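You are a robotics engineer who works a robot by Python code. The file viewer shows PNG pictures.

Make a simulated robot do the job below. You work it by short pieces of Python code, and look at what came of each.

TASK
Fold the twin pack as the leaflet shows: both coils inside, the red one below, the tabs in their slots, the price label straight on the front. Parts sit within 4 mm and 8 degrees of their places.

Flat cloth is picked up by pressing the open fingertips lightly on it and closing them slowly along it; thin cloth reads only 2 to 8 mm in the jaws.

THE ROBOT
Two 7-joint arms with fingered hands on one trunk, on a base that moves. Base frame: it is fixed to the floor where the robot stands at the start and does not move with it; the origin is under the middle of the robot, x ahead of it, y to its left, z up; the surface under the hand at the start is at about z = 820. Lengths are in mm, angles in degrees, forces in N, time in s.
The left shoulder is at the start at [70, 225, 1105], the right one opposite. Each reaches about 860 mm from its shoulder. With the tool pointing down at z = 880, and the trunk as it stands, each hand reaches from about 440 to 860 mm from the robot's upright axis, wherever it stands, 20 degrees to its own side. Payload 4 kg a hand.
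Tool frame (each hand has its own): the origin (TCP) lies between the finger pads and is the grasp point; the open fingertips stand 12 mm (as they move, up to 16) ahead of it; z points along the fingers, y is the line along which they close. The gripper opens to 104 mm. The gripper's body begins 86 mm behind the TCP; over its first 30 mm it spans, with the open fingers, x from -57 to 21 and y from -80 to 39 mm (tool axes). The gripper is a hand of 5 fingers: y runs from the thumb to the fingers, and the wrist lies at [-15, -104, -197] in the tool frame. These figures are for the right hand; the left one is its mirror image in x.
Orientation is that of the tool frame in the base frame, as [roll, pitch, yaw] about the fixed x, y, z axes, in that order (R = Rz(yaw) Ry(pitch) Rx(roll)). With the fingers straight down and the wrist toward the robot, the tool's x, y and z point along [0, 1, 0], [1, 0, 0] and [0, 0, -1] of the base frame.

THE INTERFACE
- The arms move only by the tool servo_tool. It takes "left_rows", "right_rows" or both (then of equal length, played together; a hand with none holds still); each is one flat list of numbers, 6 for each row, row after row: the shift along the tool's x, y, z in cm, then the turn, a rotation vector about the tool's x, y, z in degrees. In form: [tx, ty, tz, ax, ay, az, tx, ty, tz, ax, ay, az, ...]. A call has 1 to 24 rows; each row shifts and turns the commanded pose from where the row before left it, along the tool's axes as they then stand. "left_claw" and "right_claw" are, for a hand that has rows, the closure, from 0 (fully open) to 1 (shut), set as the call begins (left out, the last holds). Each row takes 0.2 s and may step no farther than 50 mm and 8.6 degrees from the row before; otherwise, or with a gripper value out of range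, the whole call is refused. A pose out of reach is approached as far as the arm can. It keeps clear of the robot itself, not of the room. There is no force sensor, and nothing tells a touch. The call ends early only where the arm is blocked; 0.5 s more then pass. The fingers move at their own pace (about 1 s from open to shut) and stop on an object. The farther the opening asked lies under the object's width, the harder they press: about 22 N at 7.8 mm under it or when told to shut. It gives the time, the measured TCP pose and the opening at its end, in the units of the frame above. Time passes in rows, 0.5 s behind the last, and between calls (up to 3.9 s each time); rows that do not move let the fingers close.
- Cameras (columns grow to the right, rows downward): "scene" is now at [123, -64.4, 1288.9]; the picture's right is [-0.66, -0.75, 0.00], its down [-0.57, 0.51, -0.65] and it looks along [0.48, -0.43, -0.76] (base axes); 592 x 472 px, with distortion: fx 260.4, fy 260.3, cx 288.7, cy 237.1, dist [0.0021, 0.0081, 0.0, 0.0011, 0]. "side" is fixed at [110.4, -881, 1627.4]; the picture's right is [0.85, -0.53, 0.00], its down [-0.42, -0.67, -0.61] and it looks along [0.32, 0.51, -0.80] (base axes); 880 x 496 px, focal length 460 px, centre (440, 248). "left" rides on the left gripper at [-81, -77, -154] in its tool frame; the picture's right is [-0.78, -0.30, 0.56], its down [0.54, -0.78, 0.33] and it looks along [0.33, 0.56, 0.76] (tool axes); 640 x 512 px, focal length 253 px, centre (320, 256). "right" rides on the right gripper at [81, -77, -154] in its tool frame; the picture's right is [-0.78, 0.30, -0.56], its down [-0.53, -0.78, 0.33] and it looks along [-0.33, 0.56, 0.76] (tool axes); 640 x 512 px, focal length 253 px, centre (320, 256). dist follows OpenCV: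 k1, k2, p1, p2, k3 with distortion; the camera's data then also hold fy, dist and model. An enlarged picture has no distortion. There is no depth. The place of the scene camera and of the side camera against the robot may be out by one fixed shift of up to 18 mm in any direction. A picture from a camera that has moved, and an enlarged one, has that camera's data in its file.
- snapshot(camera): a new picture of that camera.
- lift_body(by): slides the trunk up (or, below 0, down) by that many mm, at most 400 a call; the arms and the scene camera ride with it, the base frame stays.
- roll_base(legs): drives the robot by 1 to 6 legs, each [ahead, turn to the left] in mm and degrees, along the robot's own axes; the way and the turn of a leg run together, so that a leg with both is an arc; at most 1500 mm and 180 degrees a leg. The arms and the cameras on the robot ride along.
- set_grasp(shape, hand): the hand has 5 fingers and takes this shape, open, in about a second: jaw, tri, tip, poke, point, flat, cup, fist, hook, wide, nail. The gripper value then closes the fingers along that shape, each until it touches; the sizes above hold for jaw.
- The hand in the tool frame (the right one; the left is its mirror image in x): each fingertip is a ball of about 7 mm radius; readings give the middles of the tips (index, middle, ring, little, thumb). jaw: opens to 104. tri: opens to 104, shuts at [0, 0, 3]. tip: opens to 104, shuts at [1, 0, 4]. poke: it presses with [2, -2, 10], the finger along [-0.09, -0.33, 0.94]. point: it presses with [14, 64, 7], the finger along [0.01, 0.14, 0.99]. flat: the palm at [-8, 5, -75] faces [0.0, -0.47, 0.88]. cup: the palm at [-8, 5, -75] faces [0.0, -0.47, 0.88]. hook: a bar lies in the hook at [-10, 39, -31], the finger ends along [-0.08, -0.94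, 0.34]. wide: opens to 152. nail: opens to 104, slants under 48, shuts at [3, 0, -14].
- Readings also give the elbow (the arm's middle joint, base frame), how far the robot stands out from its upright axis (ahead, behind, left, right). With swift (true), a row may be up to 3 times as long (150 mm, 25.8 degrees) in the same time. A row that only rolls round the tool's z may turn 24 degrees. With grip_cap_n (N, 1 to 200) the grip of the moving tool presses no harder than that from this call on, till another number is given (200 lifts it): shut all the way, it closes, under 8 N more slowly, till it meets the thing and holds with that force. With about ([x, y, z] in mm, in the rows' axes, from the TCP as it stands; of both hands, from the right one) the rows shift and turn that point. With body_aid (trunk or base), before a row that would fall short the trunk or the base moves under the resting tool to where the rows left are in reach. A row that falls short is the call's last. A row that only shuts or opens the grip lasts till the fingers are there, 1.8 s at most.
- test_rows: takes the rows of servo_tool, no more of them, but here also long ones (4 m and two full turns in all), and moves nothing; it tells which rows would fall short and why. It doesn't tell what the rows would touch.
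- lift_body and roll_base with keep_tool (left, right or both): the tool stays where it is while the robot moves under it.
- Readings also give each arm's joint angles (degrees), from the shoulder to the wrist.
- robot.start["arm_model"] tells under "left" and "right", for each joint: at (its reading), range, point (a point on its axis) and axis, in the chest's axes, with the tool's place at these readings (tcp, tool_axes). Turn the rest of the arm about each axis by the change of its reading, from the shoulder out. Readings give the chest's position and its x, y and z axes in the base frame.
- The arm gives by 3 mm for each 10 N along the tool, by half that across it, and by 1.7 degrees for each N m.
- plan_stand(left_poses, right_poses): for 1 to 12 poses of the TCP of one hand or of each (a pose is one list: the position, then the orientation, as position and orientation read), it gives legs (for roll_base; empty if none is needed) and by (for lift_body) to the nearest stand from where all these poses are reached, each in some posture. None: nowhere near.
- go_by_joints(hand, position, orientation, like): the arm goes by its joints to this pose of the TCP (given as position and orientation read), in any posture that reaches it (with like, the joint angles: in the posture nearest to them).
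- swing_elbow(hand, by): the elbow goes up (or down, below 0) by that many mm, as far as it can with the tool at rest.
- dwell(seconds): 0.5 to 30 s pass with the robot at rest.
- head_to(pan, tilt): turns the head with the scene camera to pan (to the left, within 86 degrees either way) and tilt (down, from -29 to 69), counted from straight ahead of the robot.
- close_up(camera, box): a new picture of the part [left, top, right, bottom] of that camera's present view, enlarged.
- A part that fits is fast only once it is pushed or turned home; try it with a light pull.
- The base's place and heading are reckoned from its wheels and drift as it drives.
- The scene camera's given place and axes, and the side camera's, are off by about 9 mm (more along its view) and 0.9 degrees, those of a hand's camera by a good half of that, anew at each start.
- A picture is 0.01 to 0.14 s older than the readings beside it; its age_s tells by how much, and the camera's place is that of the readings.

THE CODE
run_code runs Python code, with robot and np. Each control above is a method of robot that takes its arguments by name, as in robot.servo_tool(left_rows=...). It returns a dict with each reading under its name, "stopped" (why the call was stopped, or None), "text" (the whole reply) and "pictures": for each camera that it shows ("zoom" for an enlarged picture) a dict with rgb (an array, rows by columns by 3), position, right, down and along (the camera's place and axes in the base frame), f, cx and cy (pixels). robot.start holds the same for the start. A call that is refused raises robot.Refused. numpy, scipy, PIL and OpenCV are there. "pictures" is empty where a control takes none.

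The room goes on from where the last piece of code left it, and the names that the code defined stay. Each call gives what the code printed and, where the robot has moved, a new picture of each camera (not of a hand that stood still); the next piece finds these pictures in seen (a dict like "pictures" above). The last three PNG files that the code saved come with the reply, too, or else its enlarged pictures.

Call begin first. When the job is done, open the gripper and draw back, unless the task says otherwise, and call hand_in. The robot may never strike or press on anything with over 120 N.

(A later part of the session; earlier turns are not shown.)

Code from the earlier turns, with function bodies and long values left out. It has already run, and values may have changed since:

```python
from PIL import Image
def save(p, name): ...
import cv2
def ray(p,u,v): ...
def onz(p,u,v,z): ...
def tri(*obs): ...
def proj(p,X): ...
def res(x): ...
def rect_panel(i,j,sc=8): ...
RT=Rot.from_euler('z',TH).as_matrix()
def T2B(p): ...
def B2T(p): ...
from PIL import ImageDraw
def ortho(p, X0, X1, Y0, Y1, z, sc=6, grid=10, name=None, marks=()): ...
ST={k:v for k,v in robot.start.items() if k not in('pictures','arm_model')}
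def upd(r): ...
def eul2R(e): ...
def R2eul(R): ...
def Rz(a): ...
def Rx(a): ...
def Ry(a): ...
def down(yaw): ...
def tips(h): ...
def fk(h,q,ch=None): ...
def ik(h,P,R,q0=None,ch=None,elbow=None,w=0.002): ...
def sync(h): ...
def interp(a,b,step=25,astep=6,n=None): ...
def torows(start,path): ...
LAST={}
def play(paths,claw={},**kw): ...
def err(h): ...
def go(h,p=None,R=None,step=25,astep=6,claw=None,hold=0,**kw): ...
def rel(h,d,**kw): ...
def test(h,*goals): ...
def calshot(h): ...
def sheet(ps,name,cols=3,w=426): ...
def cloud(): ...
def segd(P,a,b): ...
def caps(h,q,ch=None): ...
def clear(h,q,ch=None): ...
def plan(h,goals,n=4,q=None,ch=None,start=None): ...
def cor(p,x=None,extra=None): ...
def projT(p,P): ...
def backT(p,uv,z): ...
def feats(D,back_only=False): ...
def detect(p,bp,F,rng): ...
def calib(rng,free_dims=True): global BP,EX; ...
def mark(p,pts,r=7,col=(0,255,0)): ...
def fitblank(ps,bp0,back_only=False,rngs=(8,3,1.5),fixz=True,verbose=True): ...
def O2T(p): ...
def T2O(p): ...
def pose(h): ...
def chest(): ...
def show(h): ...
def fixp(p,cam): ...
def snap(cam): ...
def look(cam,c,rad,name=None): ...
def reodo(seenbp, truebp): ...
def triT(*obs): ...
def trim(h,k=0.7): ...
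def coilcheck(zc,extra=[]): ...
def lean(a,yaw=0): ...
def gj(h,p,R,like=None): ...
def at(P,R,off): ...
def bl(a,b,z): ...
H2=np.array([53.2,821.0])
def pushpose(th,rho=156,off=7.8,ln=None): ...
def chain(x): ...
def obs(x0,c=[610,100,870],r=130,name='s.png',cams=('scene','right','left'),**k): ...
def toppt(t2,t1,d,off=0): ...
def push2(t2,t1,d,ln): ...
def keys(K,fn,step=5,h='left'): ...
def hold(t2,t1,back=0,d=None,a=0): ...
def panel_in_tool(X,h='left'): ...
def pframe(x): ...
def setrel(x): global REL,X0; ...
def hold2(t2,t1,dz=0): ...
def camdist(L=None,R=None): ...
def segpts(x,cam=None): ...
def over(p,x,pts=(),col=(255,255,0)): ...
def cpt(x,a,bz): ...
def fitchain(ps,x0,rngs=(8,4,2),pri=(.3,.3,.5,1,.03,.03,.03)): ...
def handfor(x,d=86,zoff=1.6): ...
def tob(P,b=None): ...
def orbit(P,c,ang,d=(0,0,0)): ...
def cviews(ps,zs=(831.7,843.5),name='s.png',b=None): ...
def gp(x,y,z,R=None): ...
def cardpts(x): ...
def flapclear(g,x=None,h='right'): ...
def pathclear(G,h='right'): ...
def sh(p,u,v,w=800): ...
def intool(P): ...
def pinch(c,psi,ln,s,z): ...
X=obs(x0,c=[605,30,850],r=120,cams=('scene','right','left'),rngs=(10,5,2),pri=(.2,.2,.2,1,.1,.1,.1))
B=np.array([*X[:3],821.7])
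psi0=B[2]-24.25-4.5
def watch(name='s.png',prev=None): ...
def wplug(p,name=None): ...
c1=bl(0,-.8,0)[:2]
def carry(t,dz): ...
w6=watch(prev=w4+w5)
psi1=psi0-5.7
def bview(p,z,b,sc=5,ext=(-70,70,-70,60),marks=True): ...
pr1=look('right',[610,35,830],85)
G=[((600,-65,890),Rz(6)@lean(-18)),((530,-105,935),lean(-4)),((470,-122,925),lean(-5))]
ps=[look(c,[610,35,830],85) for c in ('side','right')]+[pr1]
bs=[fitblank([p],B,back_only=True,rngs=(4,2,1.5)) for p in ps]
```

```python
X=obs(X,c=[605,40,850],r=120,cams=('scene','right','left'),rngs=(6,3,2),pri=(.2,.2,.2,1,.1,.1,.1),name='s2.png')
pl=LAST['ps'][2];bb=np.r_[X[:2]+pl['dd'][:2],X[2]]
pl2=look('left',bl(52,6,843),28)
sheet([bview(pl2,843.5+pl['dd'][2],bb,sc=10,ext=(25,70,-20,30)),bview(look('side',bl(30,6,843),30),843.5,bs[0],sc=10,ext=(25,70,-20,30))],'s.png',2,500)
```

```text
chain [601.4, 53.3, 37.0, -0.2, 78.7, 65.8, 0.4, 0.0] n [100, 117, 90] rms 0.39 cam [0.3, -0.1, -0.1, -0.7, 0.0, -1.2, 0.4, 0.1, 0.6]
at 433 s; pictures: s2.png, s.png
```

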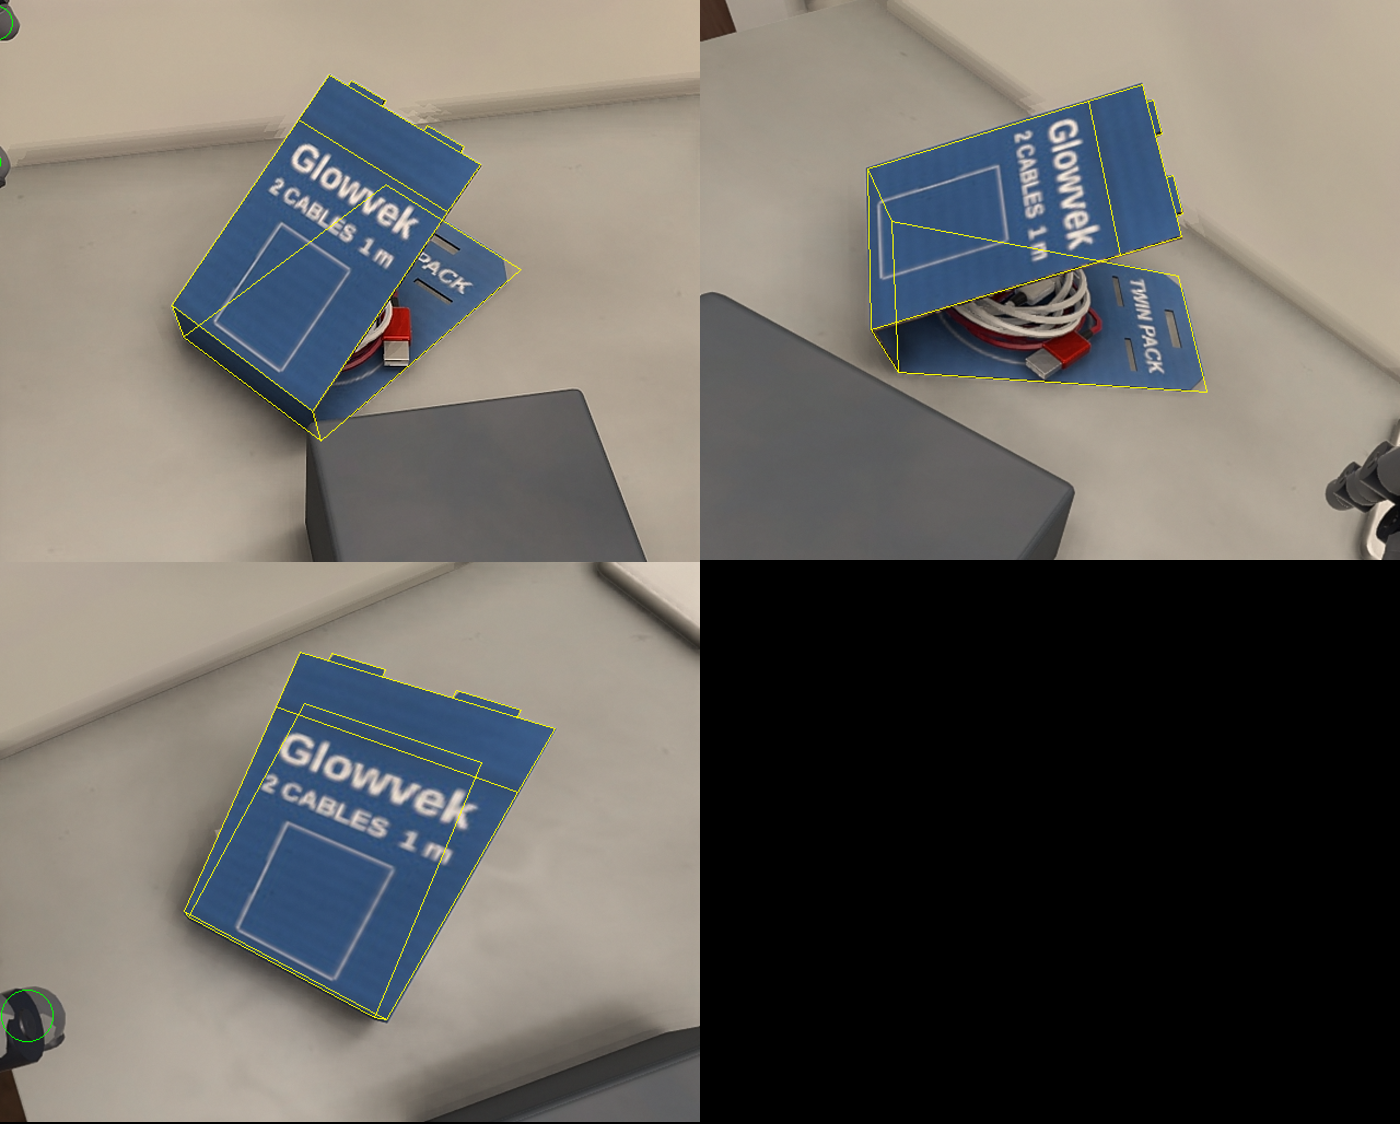

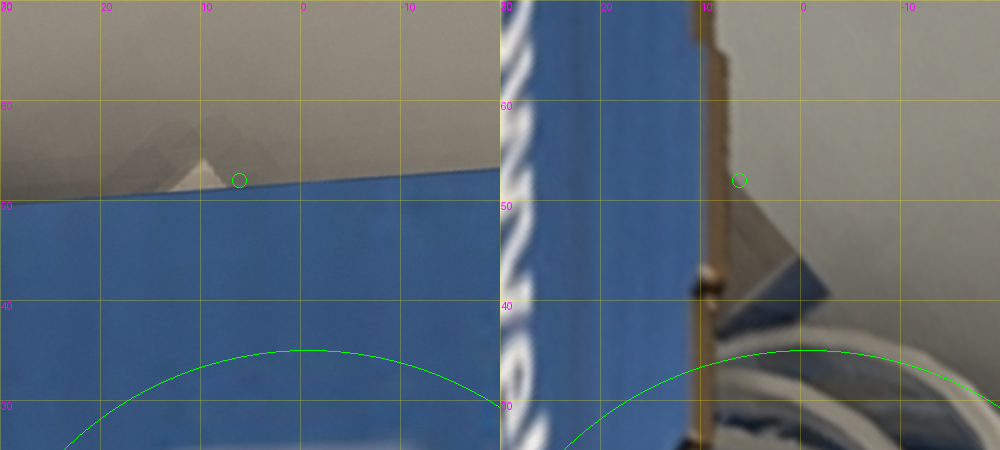

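```python
Pr=carry(1,0);fw=Rz(psi1)@[0,1,0]
def shp(P,d): return P[0]+np.array(d,float),P[1]
G=[((530,-105,935),lean(-4)),((600,-60,888),Rz(6)@lean(-18)),pinch(c1+[12,0],psi1+6,-35,74,854),pinch(c1+[3,0],psi1+2,-47,48,843),shp(Pr,-8*fw+[0,0,2])]
plan('right',G);pathclear(G)
for g,s in zip(G,(18,15,10,7,6)): go('right',*g,step=s,astep=4)
Pg2=shp(Pr,4*fw+[0,0,-.5])
go('right',*Pg2,step=3,hold=2);print(err('right')[0].round(1))
def watch2(prev=[]):
    ps=[look('left',bl(52,6,843),28),look('right',bl(-30,-8,835),35),look('scene',bl(-40,-8,832),45)]
    sheet(prev+ps,'s.png',3,530);return ps
v0=watch2()
for c in (0.2,0.3,0.36,0.41,0.45):
    go('right',claw=c,hold=3,grip_cap_n=5)
    print(c,ST['right_gripper_width'],np.round(ST['right_fingertips'],1)[[0,4]].tolist(),err('right')[0].round(1))
v1=watch2(v0)
sheet([bview(v[0],843.5+pl['dd'][2],bb,sc=10,ext=(25,70,-20,30)) for v in(v0,v1)],'s2.png',2,500)
```

```text
[ 59.  58. -63. 106.  51. -65.  48.] e 0.0 elb [ 185. -329. 1112.] {'leaflet': (77, 'wrist'), 'disp': (117, 'palm'), 'table': (156, 'palm'), 'wall': (195, 'palm'), 'stand': (191, 'palm')}
[ 57.  45. -61.  83.  66. -50.  30.] e 0.0 elb [ 226. -284. 1077.] {'leaflet': (34, 'fore'), 'disp': (107, 'wrist'), 'table': (108, 'palm'), 'wall': (121, 'palm'), 'stand': (194, 'wrist')}
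[ 52.  36. -54.  64.  88. -45.   8.] e 0.0 elb [ 243. -242. 1041.] {'leaflet': (21, 'fore'), 'disp': (88, 'wrist'), 'table': (61, 'palm'), 'wall': (90, 'palm'), 'stand': (161, 'fore')}
[ 44.  35. -49.  66.  95. -39.   8.] e 0.0 elb [ 221. -240. 1013.] {'leaflet': (21, 'fore'), 'disp': (55, 'wrist'), 'table': (35, 'palm'), 'wall': (95, 'palm'), 'stand': (128, 'fore')}
[ 43.  34. -51.  69.  91. -34.  15.] e 0.0 elb [ 218. -234. 1004.] {'leaflet': (28, 'fore'), 'disp': (27, 'wrist'), 'table': (23, 'palm'), 'wall': (112, 'palm'), 'stand': (127, 'fore')}
[ 74. 194.] [ 33.8 128. ] [24.1 91. ] [23.3 84. ] [14.1 72. ] 
[ 0.2 -1.3 -0.3]
0.2 82.3 [[-0.6, 49.2, 4.6], [0.1, -50.2, 2.6]] [ 0.2 -1.3 -0.4]
0.3 75.2 [[-0.6, 43.7, 3.5], [-0.3, -45.4, 2.9]] [ 0.4 -1.3 -0.2]
0.36 66.2 [[-0.1, 39.7, 4.7], [0.1, -39.7, 2.6]] [ 0.2 -1.5 -0.2]
0.41 62.2 [[0.8, 37.0, 4.4], [0.2, -38.0, 3.3]] [ 0.4 -1.4 -0.1]
0.45 61.9 [[0.8, 37.0, 4.4], [0.4, -37.7, 3.1]] [ 0.3 -1.5 -0.3]
at 453 s; pictures: scene, right, side, s.png, s2.png
```

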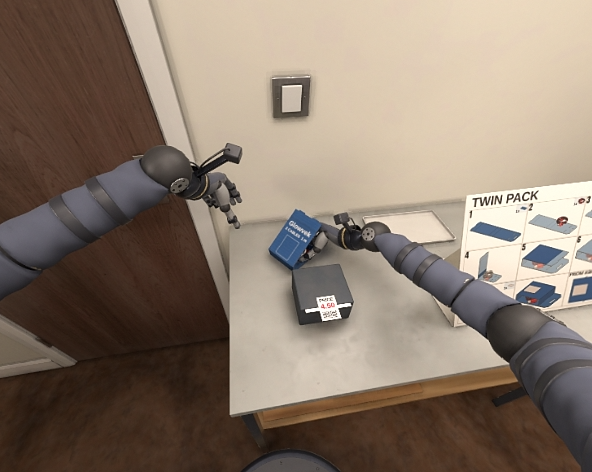

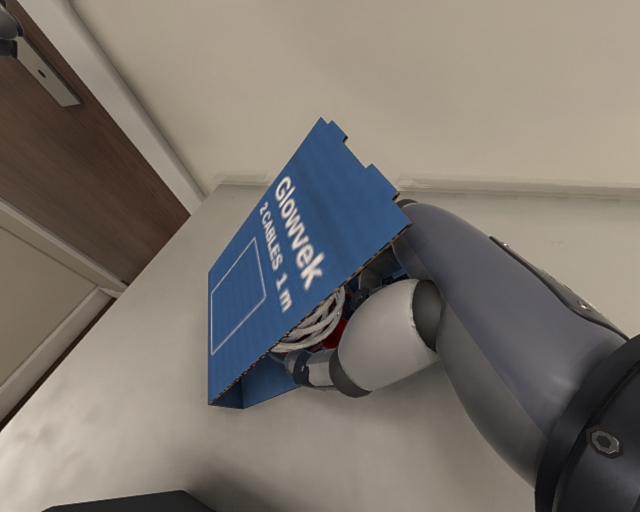

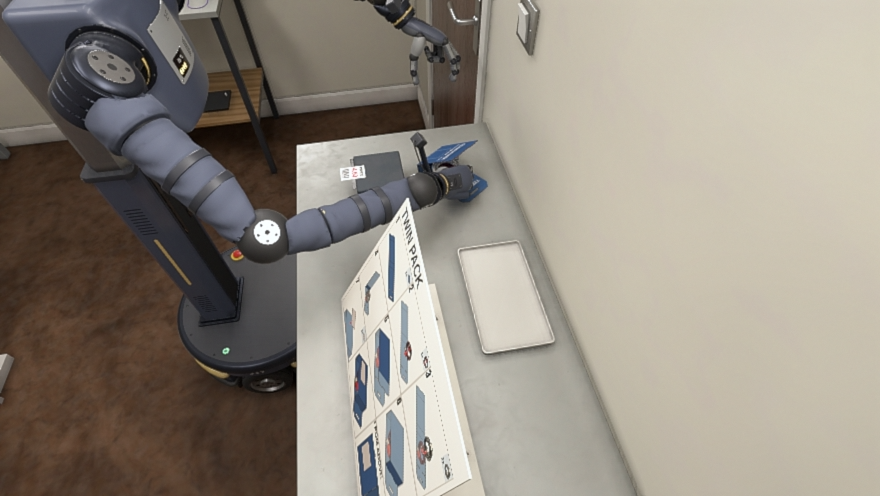

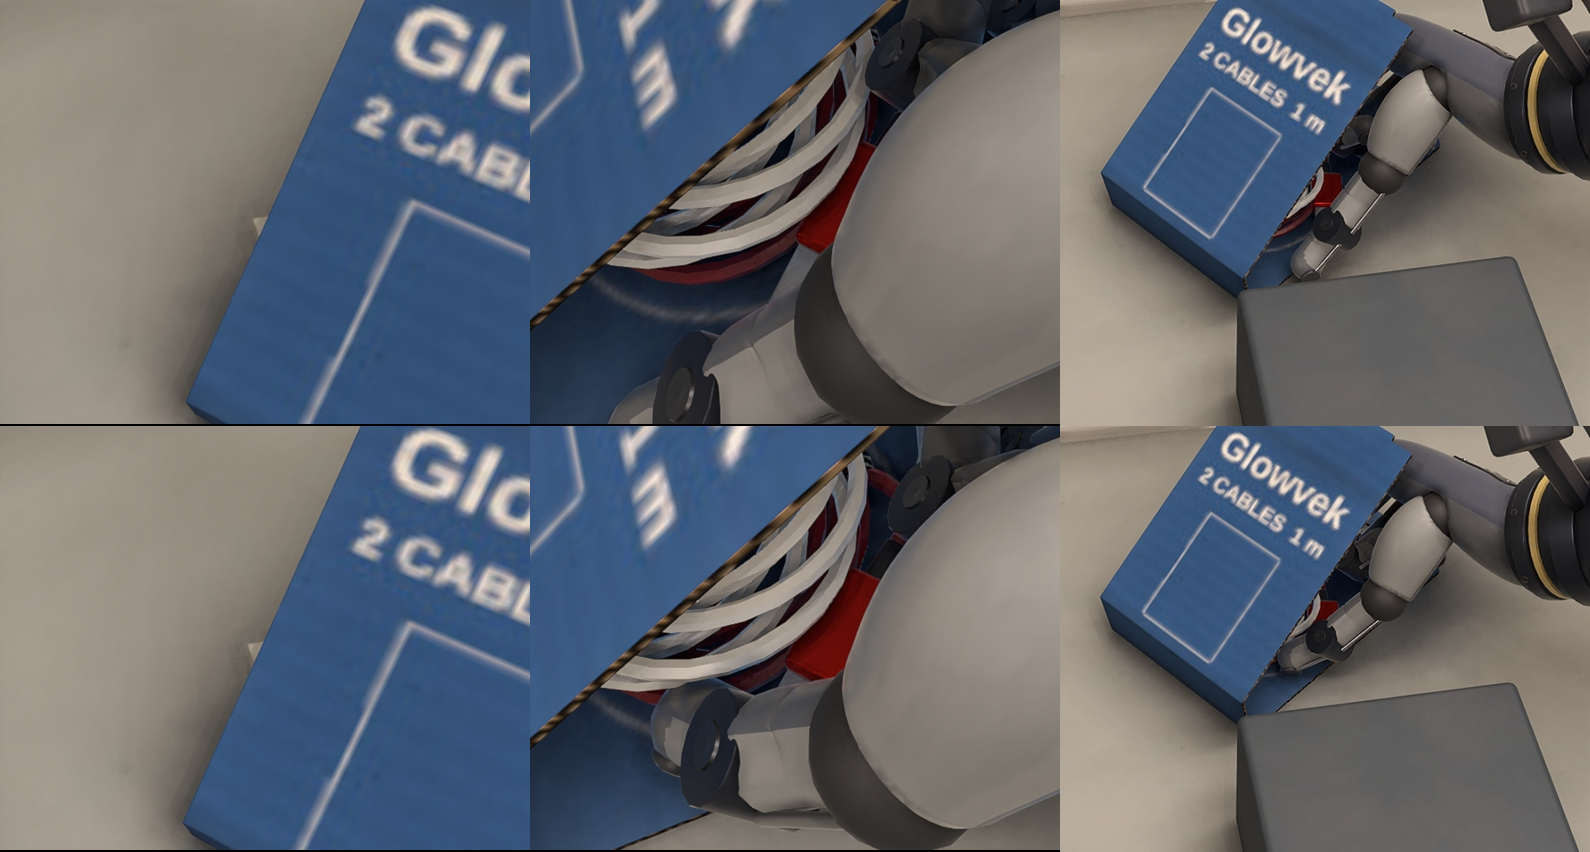

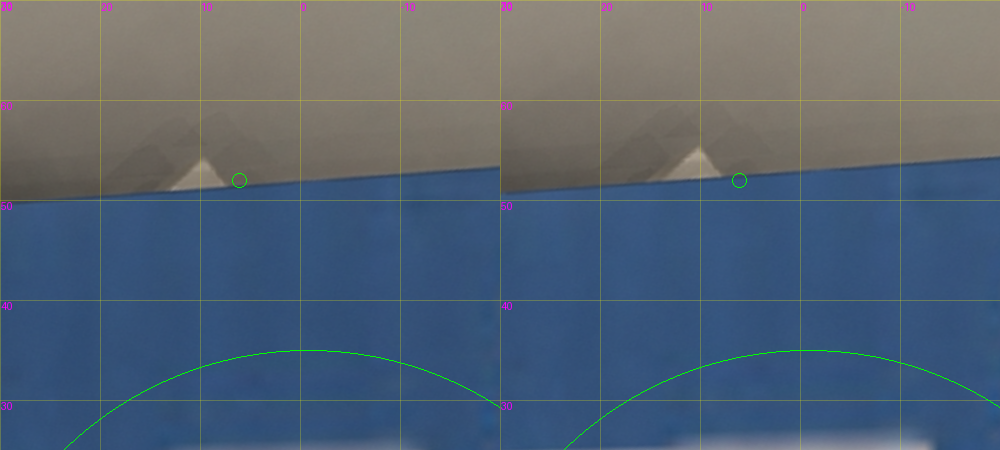

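```python
d2=Rz(37)@[-1.9,-1.1,0]
play({'right':[shp(Pg2,[0,0,1.5]),shp(Pg2,[0,0,3])]+[orbit(Pg2,c1,-1*t,d2*t+[0,0,3]) for t in(.25,.5,.75,1,1)]})
print(err('right')[0].round(1))
Pd=orbit(Pg2,c1,-1,d2+[0,0,-.3])
go('right',*Pd,step=1.2,hold=2);print(err('right')[0].round(1))
v2=watch2(v1)
for c in (0.33,0.18,0.0):
    go('right',claw=c,hold=3)
G=[shp(Pd,-12*fw+[0,0,2.5]),pinch(c1+[5,0],psi1+3,-46,50,845),pinch(c1+[12,0],psi1+6,-35,76,856)]
for g in G: go('right',*g,step=6,astep=3)
pr1=look('right',[610,35,830],85)
G=[((600,-62,890),Rz(6)@lean(-18)),((530,-105,935),lean(-4)),((470,-122,925),lean(-5))]
for g in G: go('right',*g,step=18,astep=4)
ps=[look(c,[610,35,830],85) for c in ('side','right')]+[pr1]
bs=[fitblank([p],B,back_only=True,rngs=(4,2,1.5)) for p in ps]
sheet([bview(p,z,b,sc=4) for z in(831.7,843.5) for p,b in zip(ps,bs)],'s2.png',3,520)
```

```text
[-0.7 -1.2  0.6]
[ 0.3 -1.2  0.8]
blank [603.55, 53.84, 36.96, 821.7] n [86] rms 0.2
blank [602.16, 53.86, 36.98, 821.7] n [77] rms 0.28
blank [600.5, 54.67, 36.73, 821.7] n [73] rms 0.38
at 474 s; pictures: scene, right, side, s.png, s2.png
```

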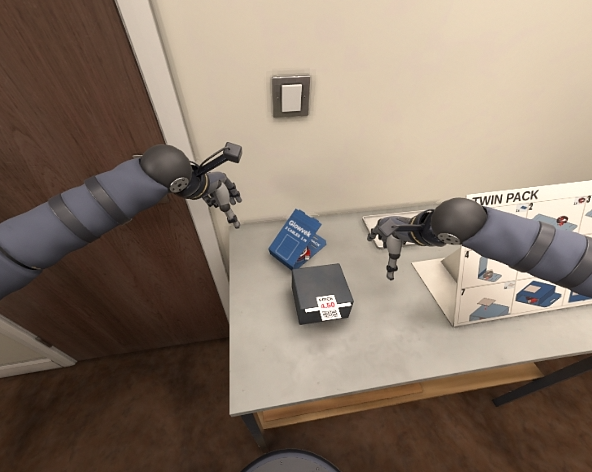

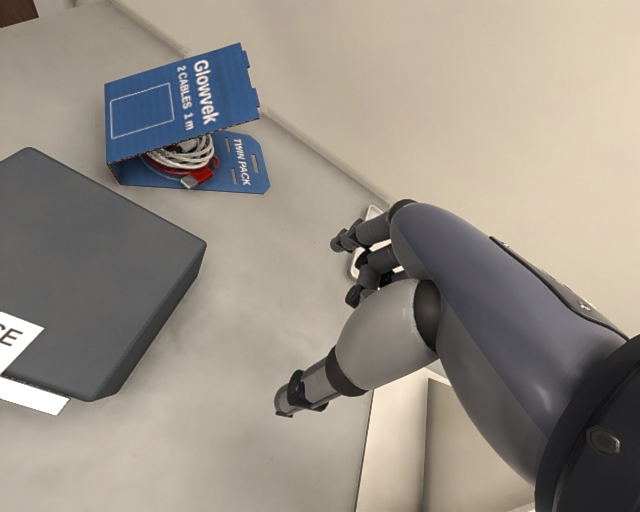

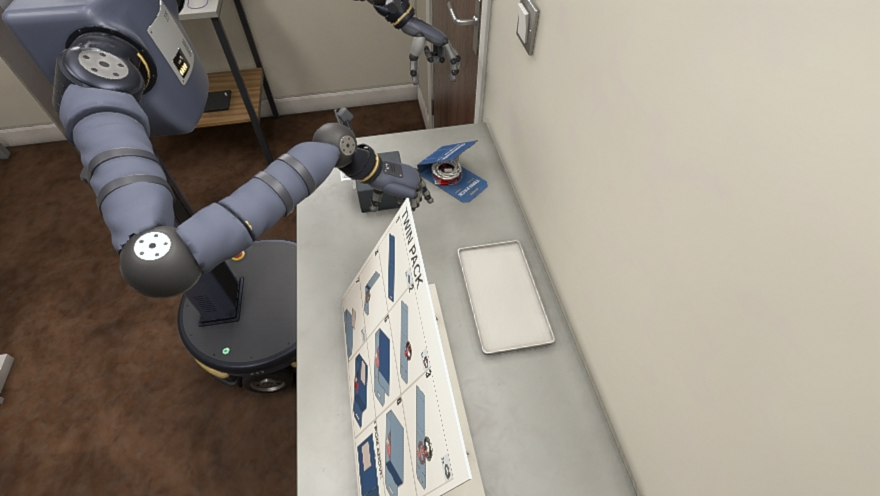

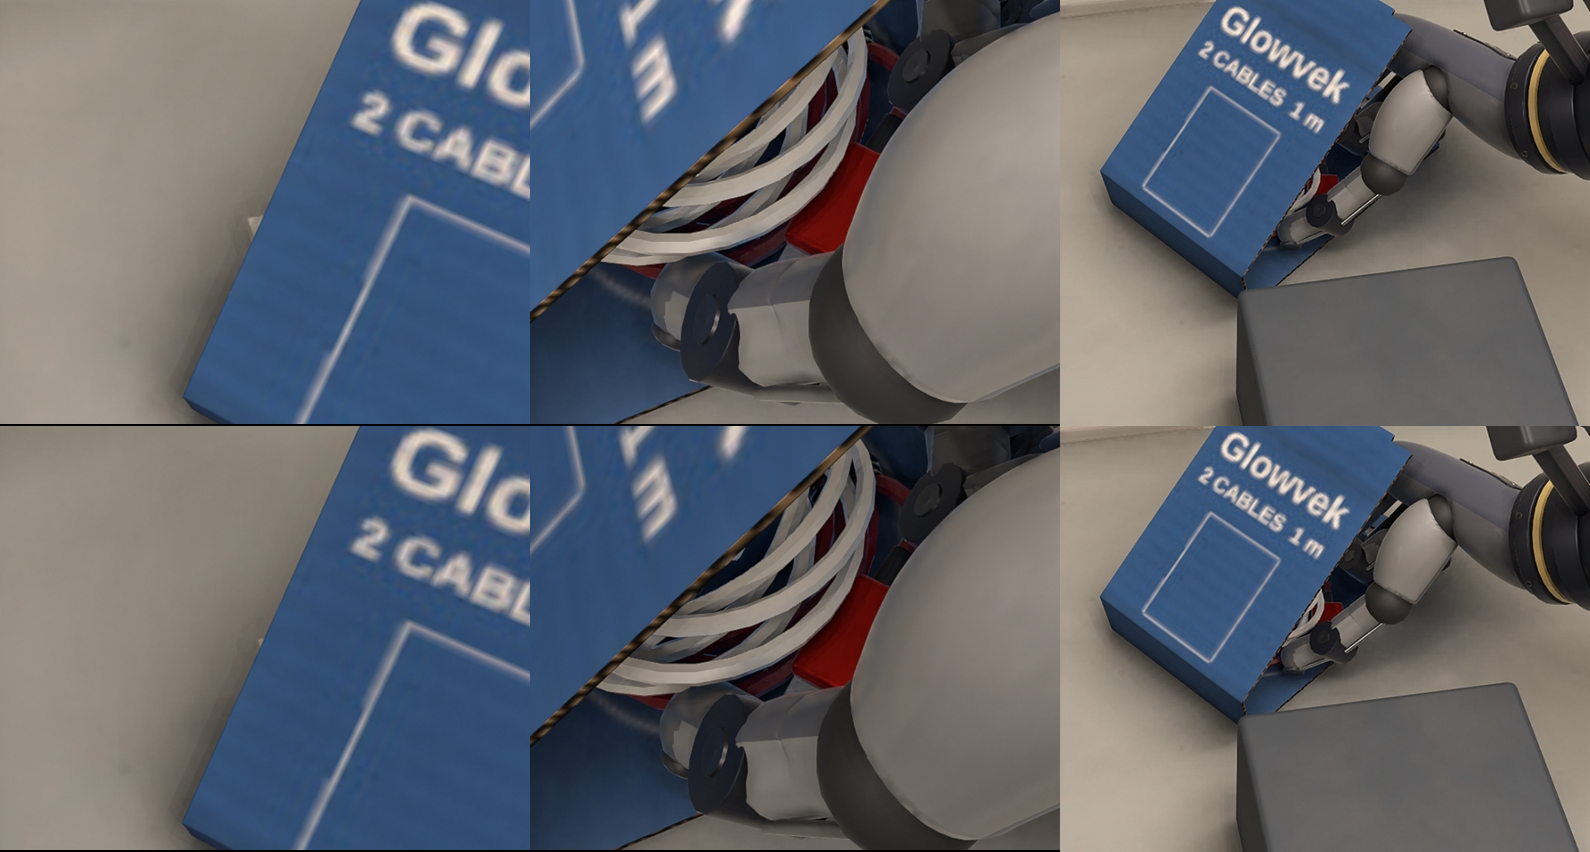

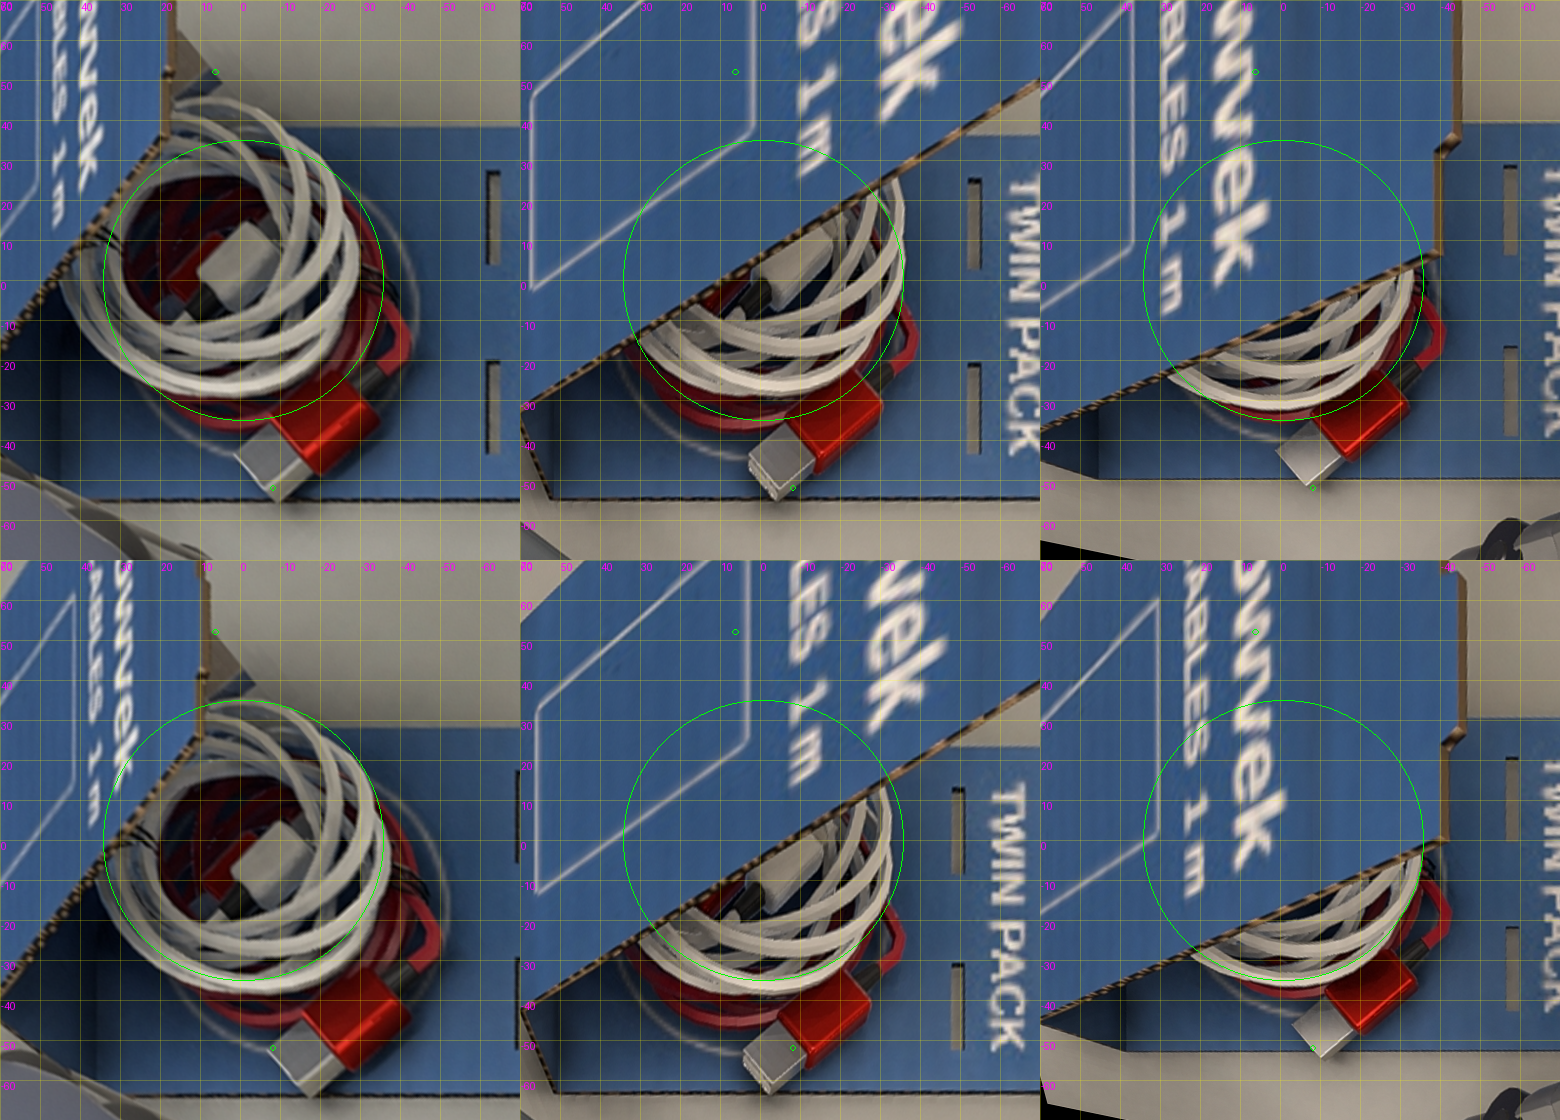

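```python
X=obs(X,c=[605,40,850],r=120,cams=('scene','right','left'),rngs=(6,3,2),pri=(.2,.2,.2,1,.1,.1,.1),name='s2.png')
B=np.array([X[0]+.3,X[1],X[2],821.7]);print(B,H2)
def Rl(t): return Rz(B[2])@lean(t,-90)
print(Rl(10).round(2))
G=[((570,150,990),Rz(B[2])@lean(15,-65)),(bl(0,45,935),Rl(10)),(bl(0,24,850),Rl(10))]
plan('left',G);print(test('left',*G))
print(camdist(L=G[-1]),camdist(L=G[-2]))
```

```text
chain [602.8, 53.7, 36.8, -0.1, 78.3, 66.2, 0.3, 0.1] n [104, 113, 91] rms 0.39 cam [0.2, -0.4, -0.3, -0.4, 0.4, -0.6, 0.2, -0.0, 0.4]
[603.1  53.7  36.8 821.7] [ 53.2 821. ]
[[ 0.8  0.6  0.1]
 [ 0.6 -0.8 -0.1]
 [-0.   0.2 -1. ]]
[ 74.  29. -78.  98.  45. -55.  51.] e 0.0 elb [ 323.  530. 1126.] {'leaflet': (383, 'cam'), 'disp': (182, 'palm'), 'table': (216, 'palm'), 'wall': (134, 'palm'), 'stand': (479, 'palm')}
[ 74.  18. -83.  80.  66. -43.  13.] e 0.0 elb [ 342.  472. 1121.] {'leaflet': (356, 'palm'), 'disp': (122, 'palm'), 'table': (165, 'palm'), 'wall': (147, 'palm'), 'stand': (393, 'palm')}
[ 68.  12. -86.  67.  65. -34.   7.] e 0.0 elb [ 336.  437. 1081.] {'leaflet': (343, 'cam'), 'disp': (66, 'cam'), 'table': (80, 'palm'), 'wall': (134, 'palm'), 'stand': (347, 'palm')}
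every row is in reach
left fingertips at the last pose, as now bent (base frame): [[579.0, -191.0, 854.0], [594.0, -187.0, 854.0], [595.0, -124.0, 903.0], [605.0, -119.0, 910.0], [563.0, -105.0, 840.0]]
200.5721767627115 187.200493257164
at 474 s; pictures: scene, side, s2.png
```

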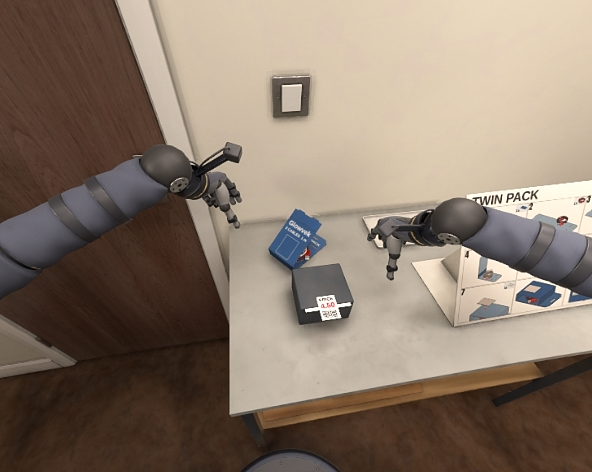

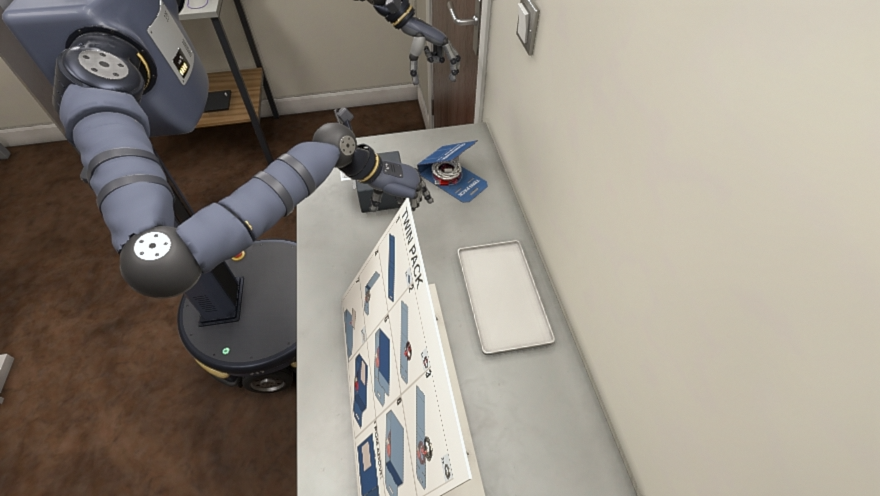

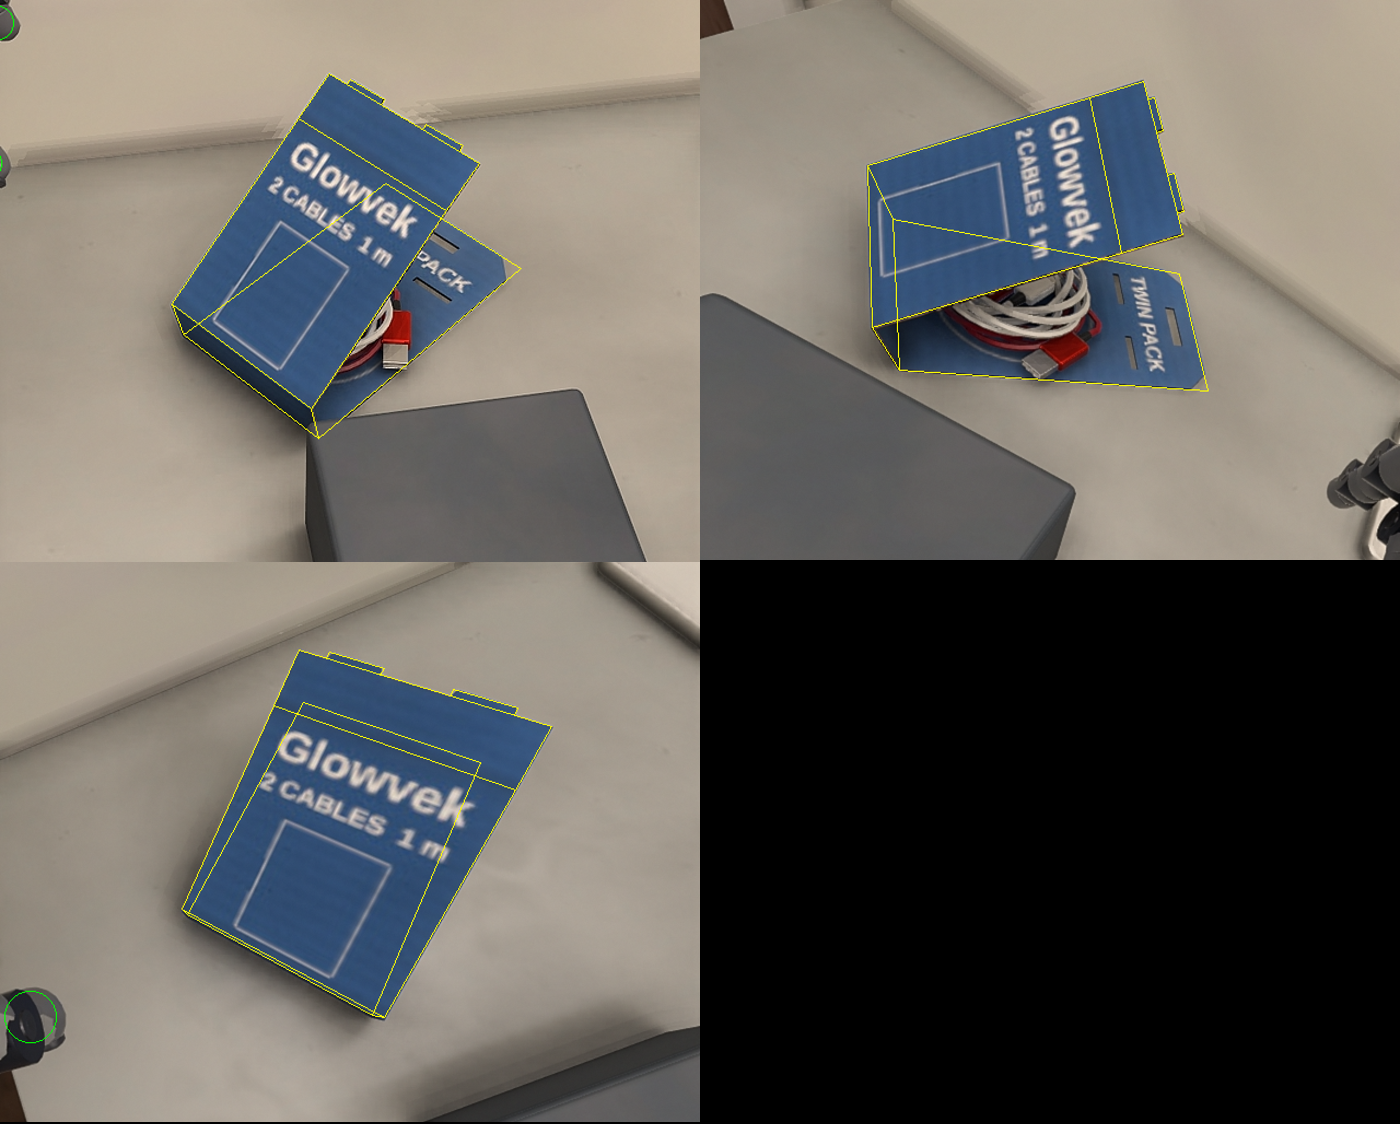

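```python
upd(robot.set_grasp(shape='poke',hand='right'))
go('left',*G[0],step=20,astep=6,claw=0.0)
go('left',*G[1],step=15,astep=5,claw=0.45,hold=4,grip_cap_n=20)
print(ST['left_gripper_width'],np.round(ST['left_fingertips'],1).tolist(),err('left')[0].round(1))
print(np.array([tob(t) for t in tips('left')]).round(1))
X=obs(X,c=[600,50,870],r=130,cams=('scene','right','left','side'),rngs=(6,3,2),pri=(.2,.2,.2,1,.1,.1,.1),name='s2.png')
```

```text
56.8 [[-8.9, 34.6, 4.2], [7.8, 35.9, 3.9], [25.0, -7.0, -54.8], [36.1, -8.3, -61.6], [0.2, -37.4, 3.0]] [ 1.1 -0.2  1.5]
[[ -8.    9.3 938.4]
 [  8.7   8.1 938.9]
 [ 26.   60.6 989.1]
 [ 37.1  63.1 995.5]
 [  0.8  80.5 927.1]]
chain [603.1, 53.4, 36.9, -0.1, 78.2, 66.1, -0.0, 0.1] n [85, 114, 77, 125] rms 0.49 cam [-0.0, -0.1, -0.4, -0.6, 0.2, -1.3, -1.5, 0.1, -0.5, 0.3, -0.0, 0.1]
at 479 s; pictures: scene, right, left, side, s2.png
```

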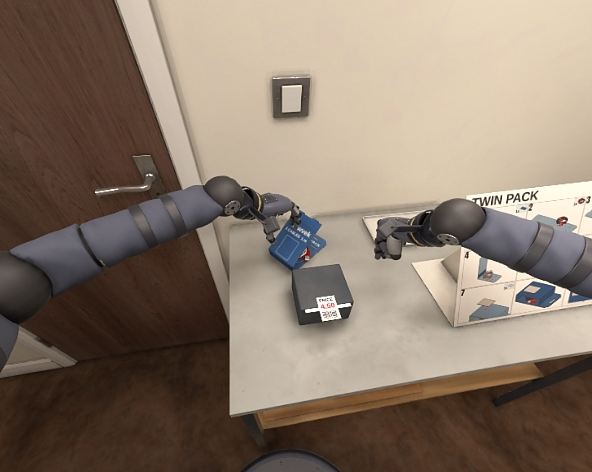

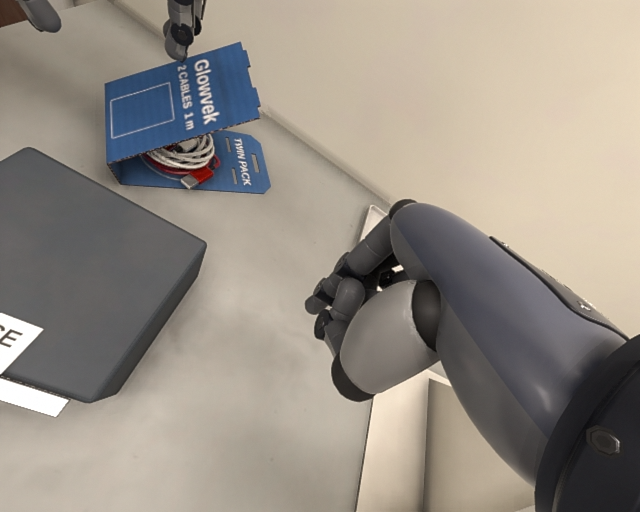

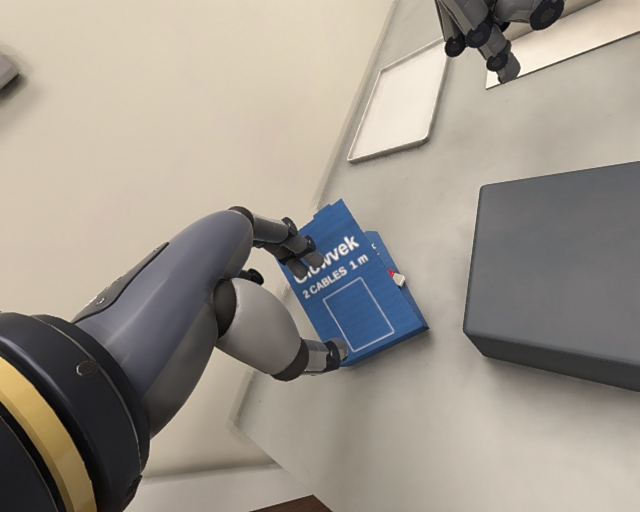

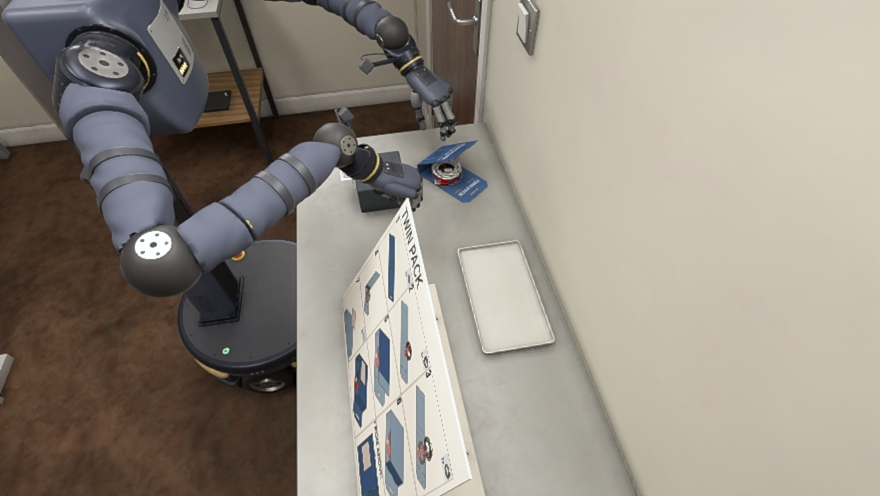

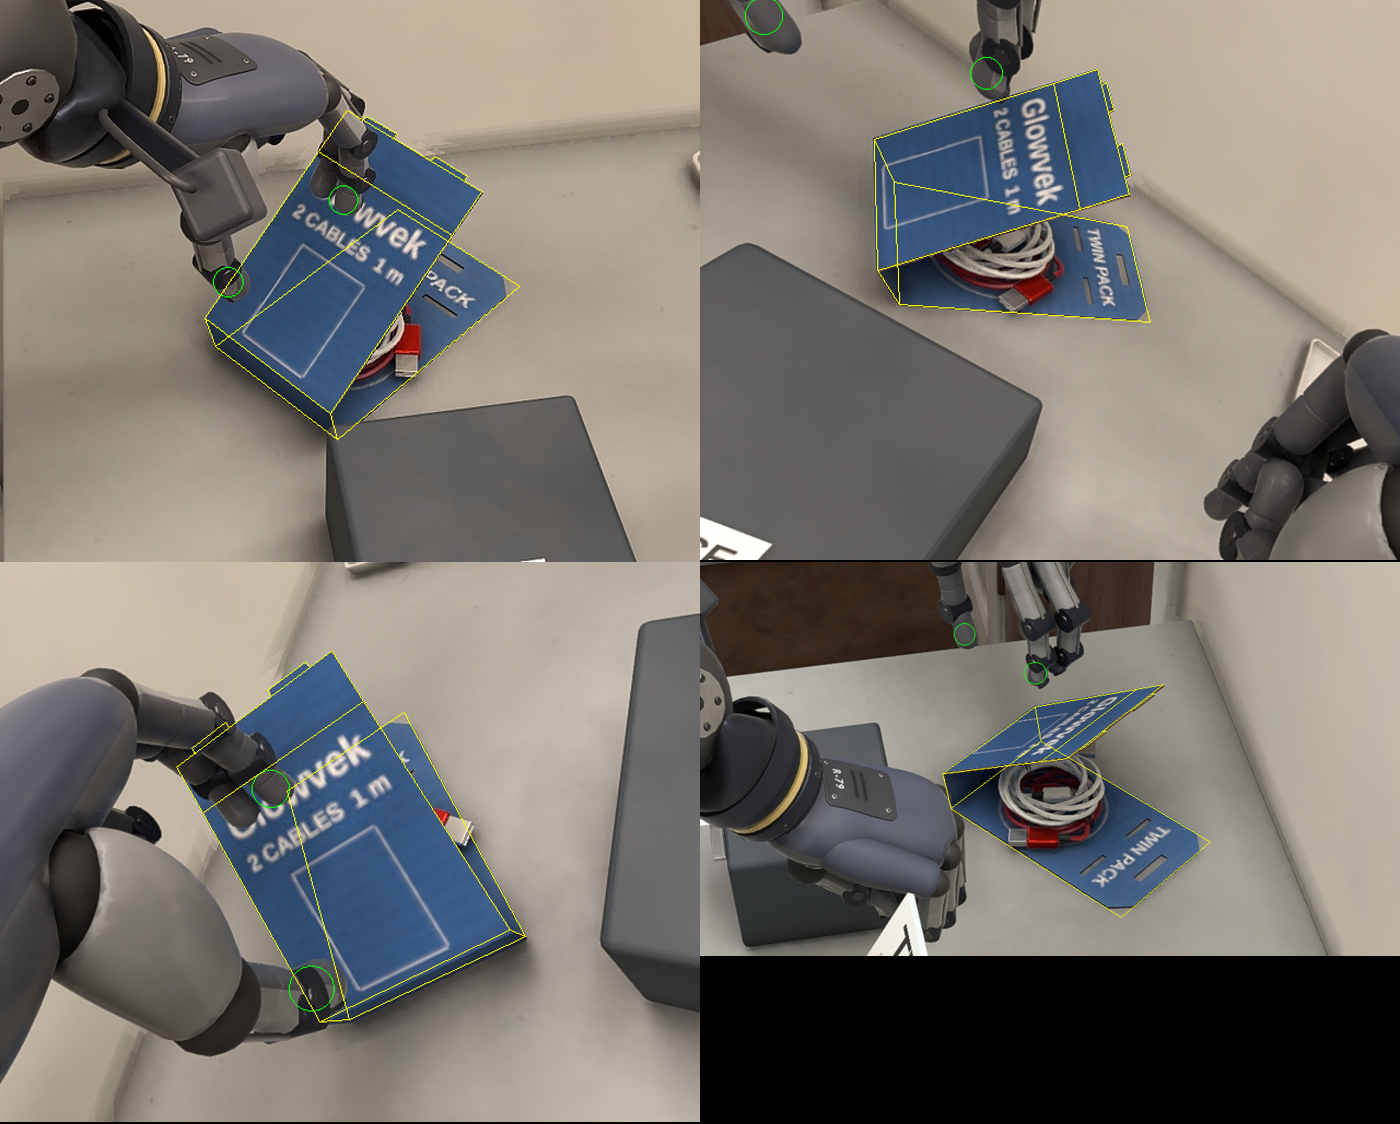

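```python
LF=np.array([-.5,35.2,4.])
def ltop(t2,t1,off=8.5,tau=10,d=62): return at(bl(0,*toppt(t2,t1,d,off)),Rl(tau),LF)
print(toppt(78.2,66.1,62,8.5),toppt(91,89,62,8.5))
go('left',*ltop(78.2,66.1,18),step=8,hold=1)
play({'left':keys([(78.2,66.1,18),(78.2,66.1,8.5),(85,78,8.5)],ltop,step=3)})
print(err('left')[0].round(1),np.array([tob(t) for t in tips('left')[[0,1,4]]]).round(1))
x0=X.copy();x0[4:6]=85,78
X=obs(x0,c=[605,40,850],r=110,cams=('scene','right','left','side'),rngs=(8,4,2),pri=(.2,.2,.2,1,.05,.05,.1),name='s2.png')
```

```text
[ 13.7 892.5] [ -9.3 858.5]
[-1.8 -0.6  0.4] [[-10.2   0.1 876.3]
 [  6.5  -1.2 876.7]
 [ -1.3  71.2 865. ]]
chain [603.5, 53.5, 36.9, -0.1, 89.1, 74.5, 0.0, 0.0] n [76, 102, 73, 119] rms 0.55 cam [-0.3, -0.2, -0.4, -0.9, -0.1, -1.2, 0.4, 0.8, -0.2, 0.1, -0.1, -0.0]
at 484 s; pictures: scene, left, side, s2.png
```

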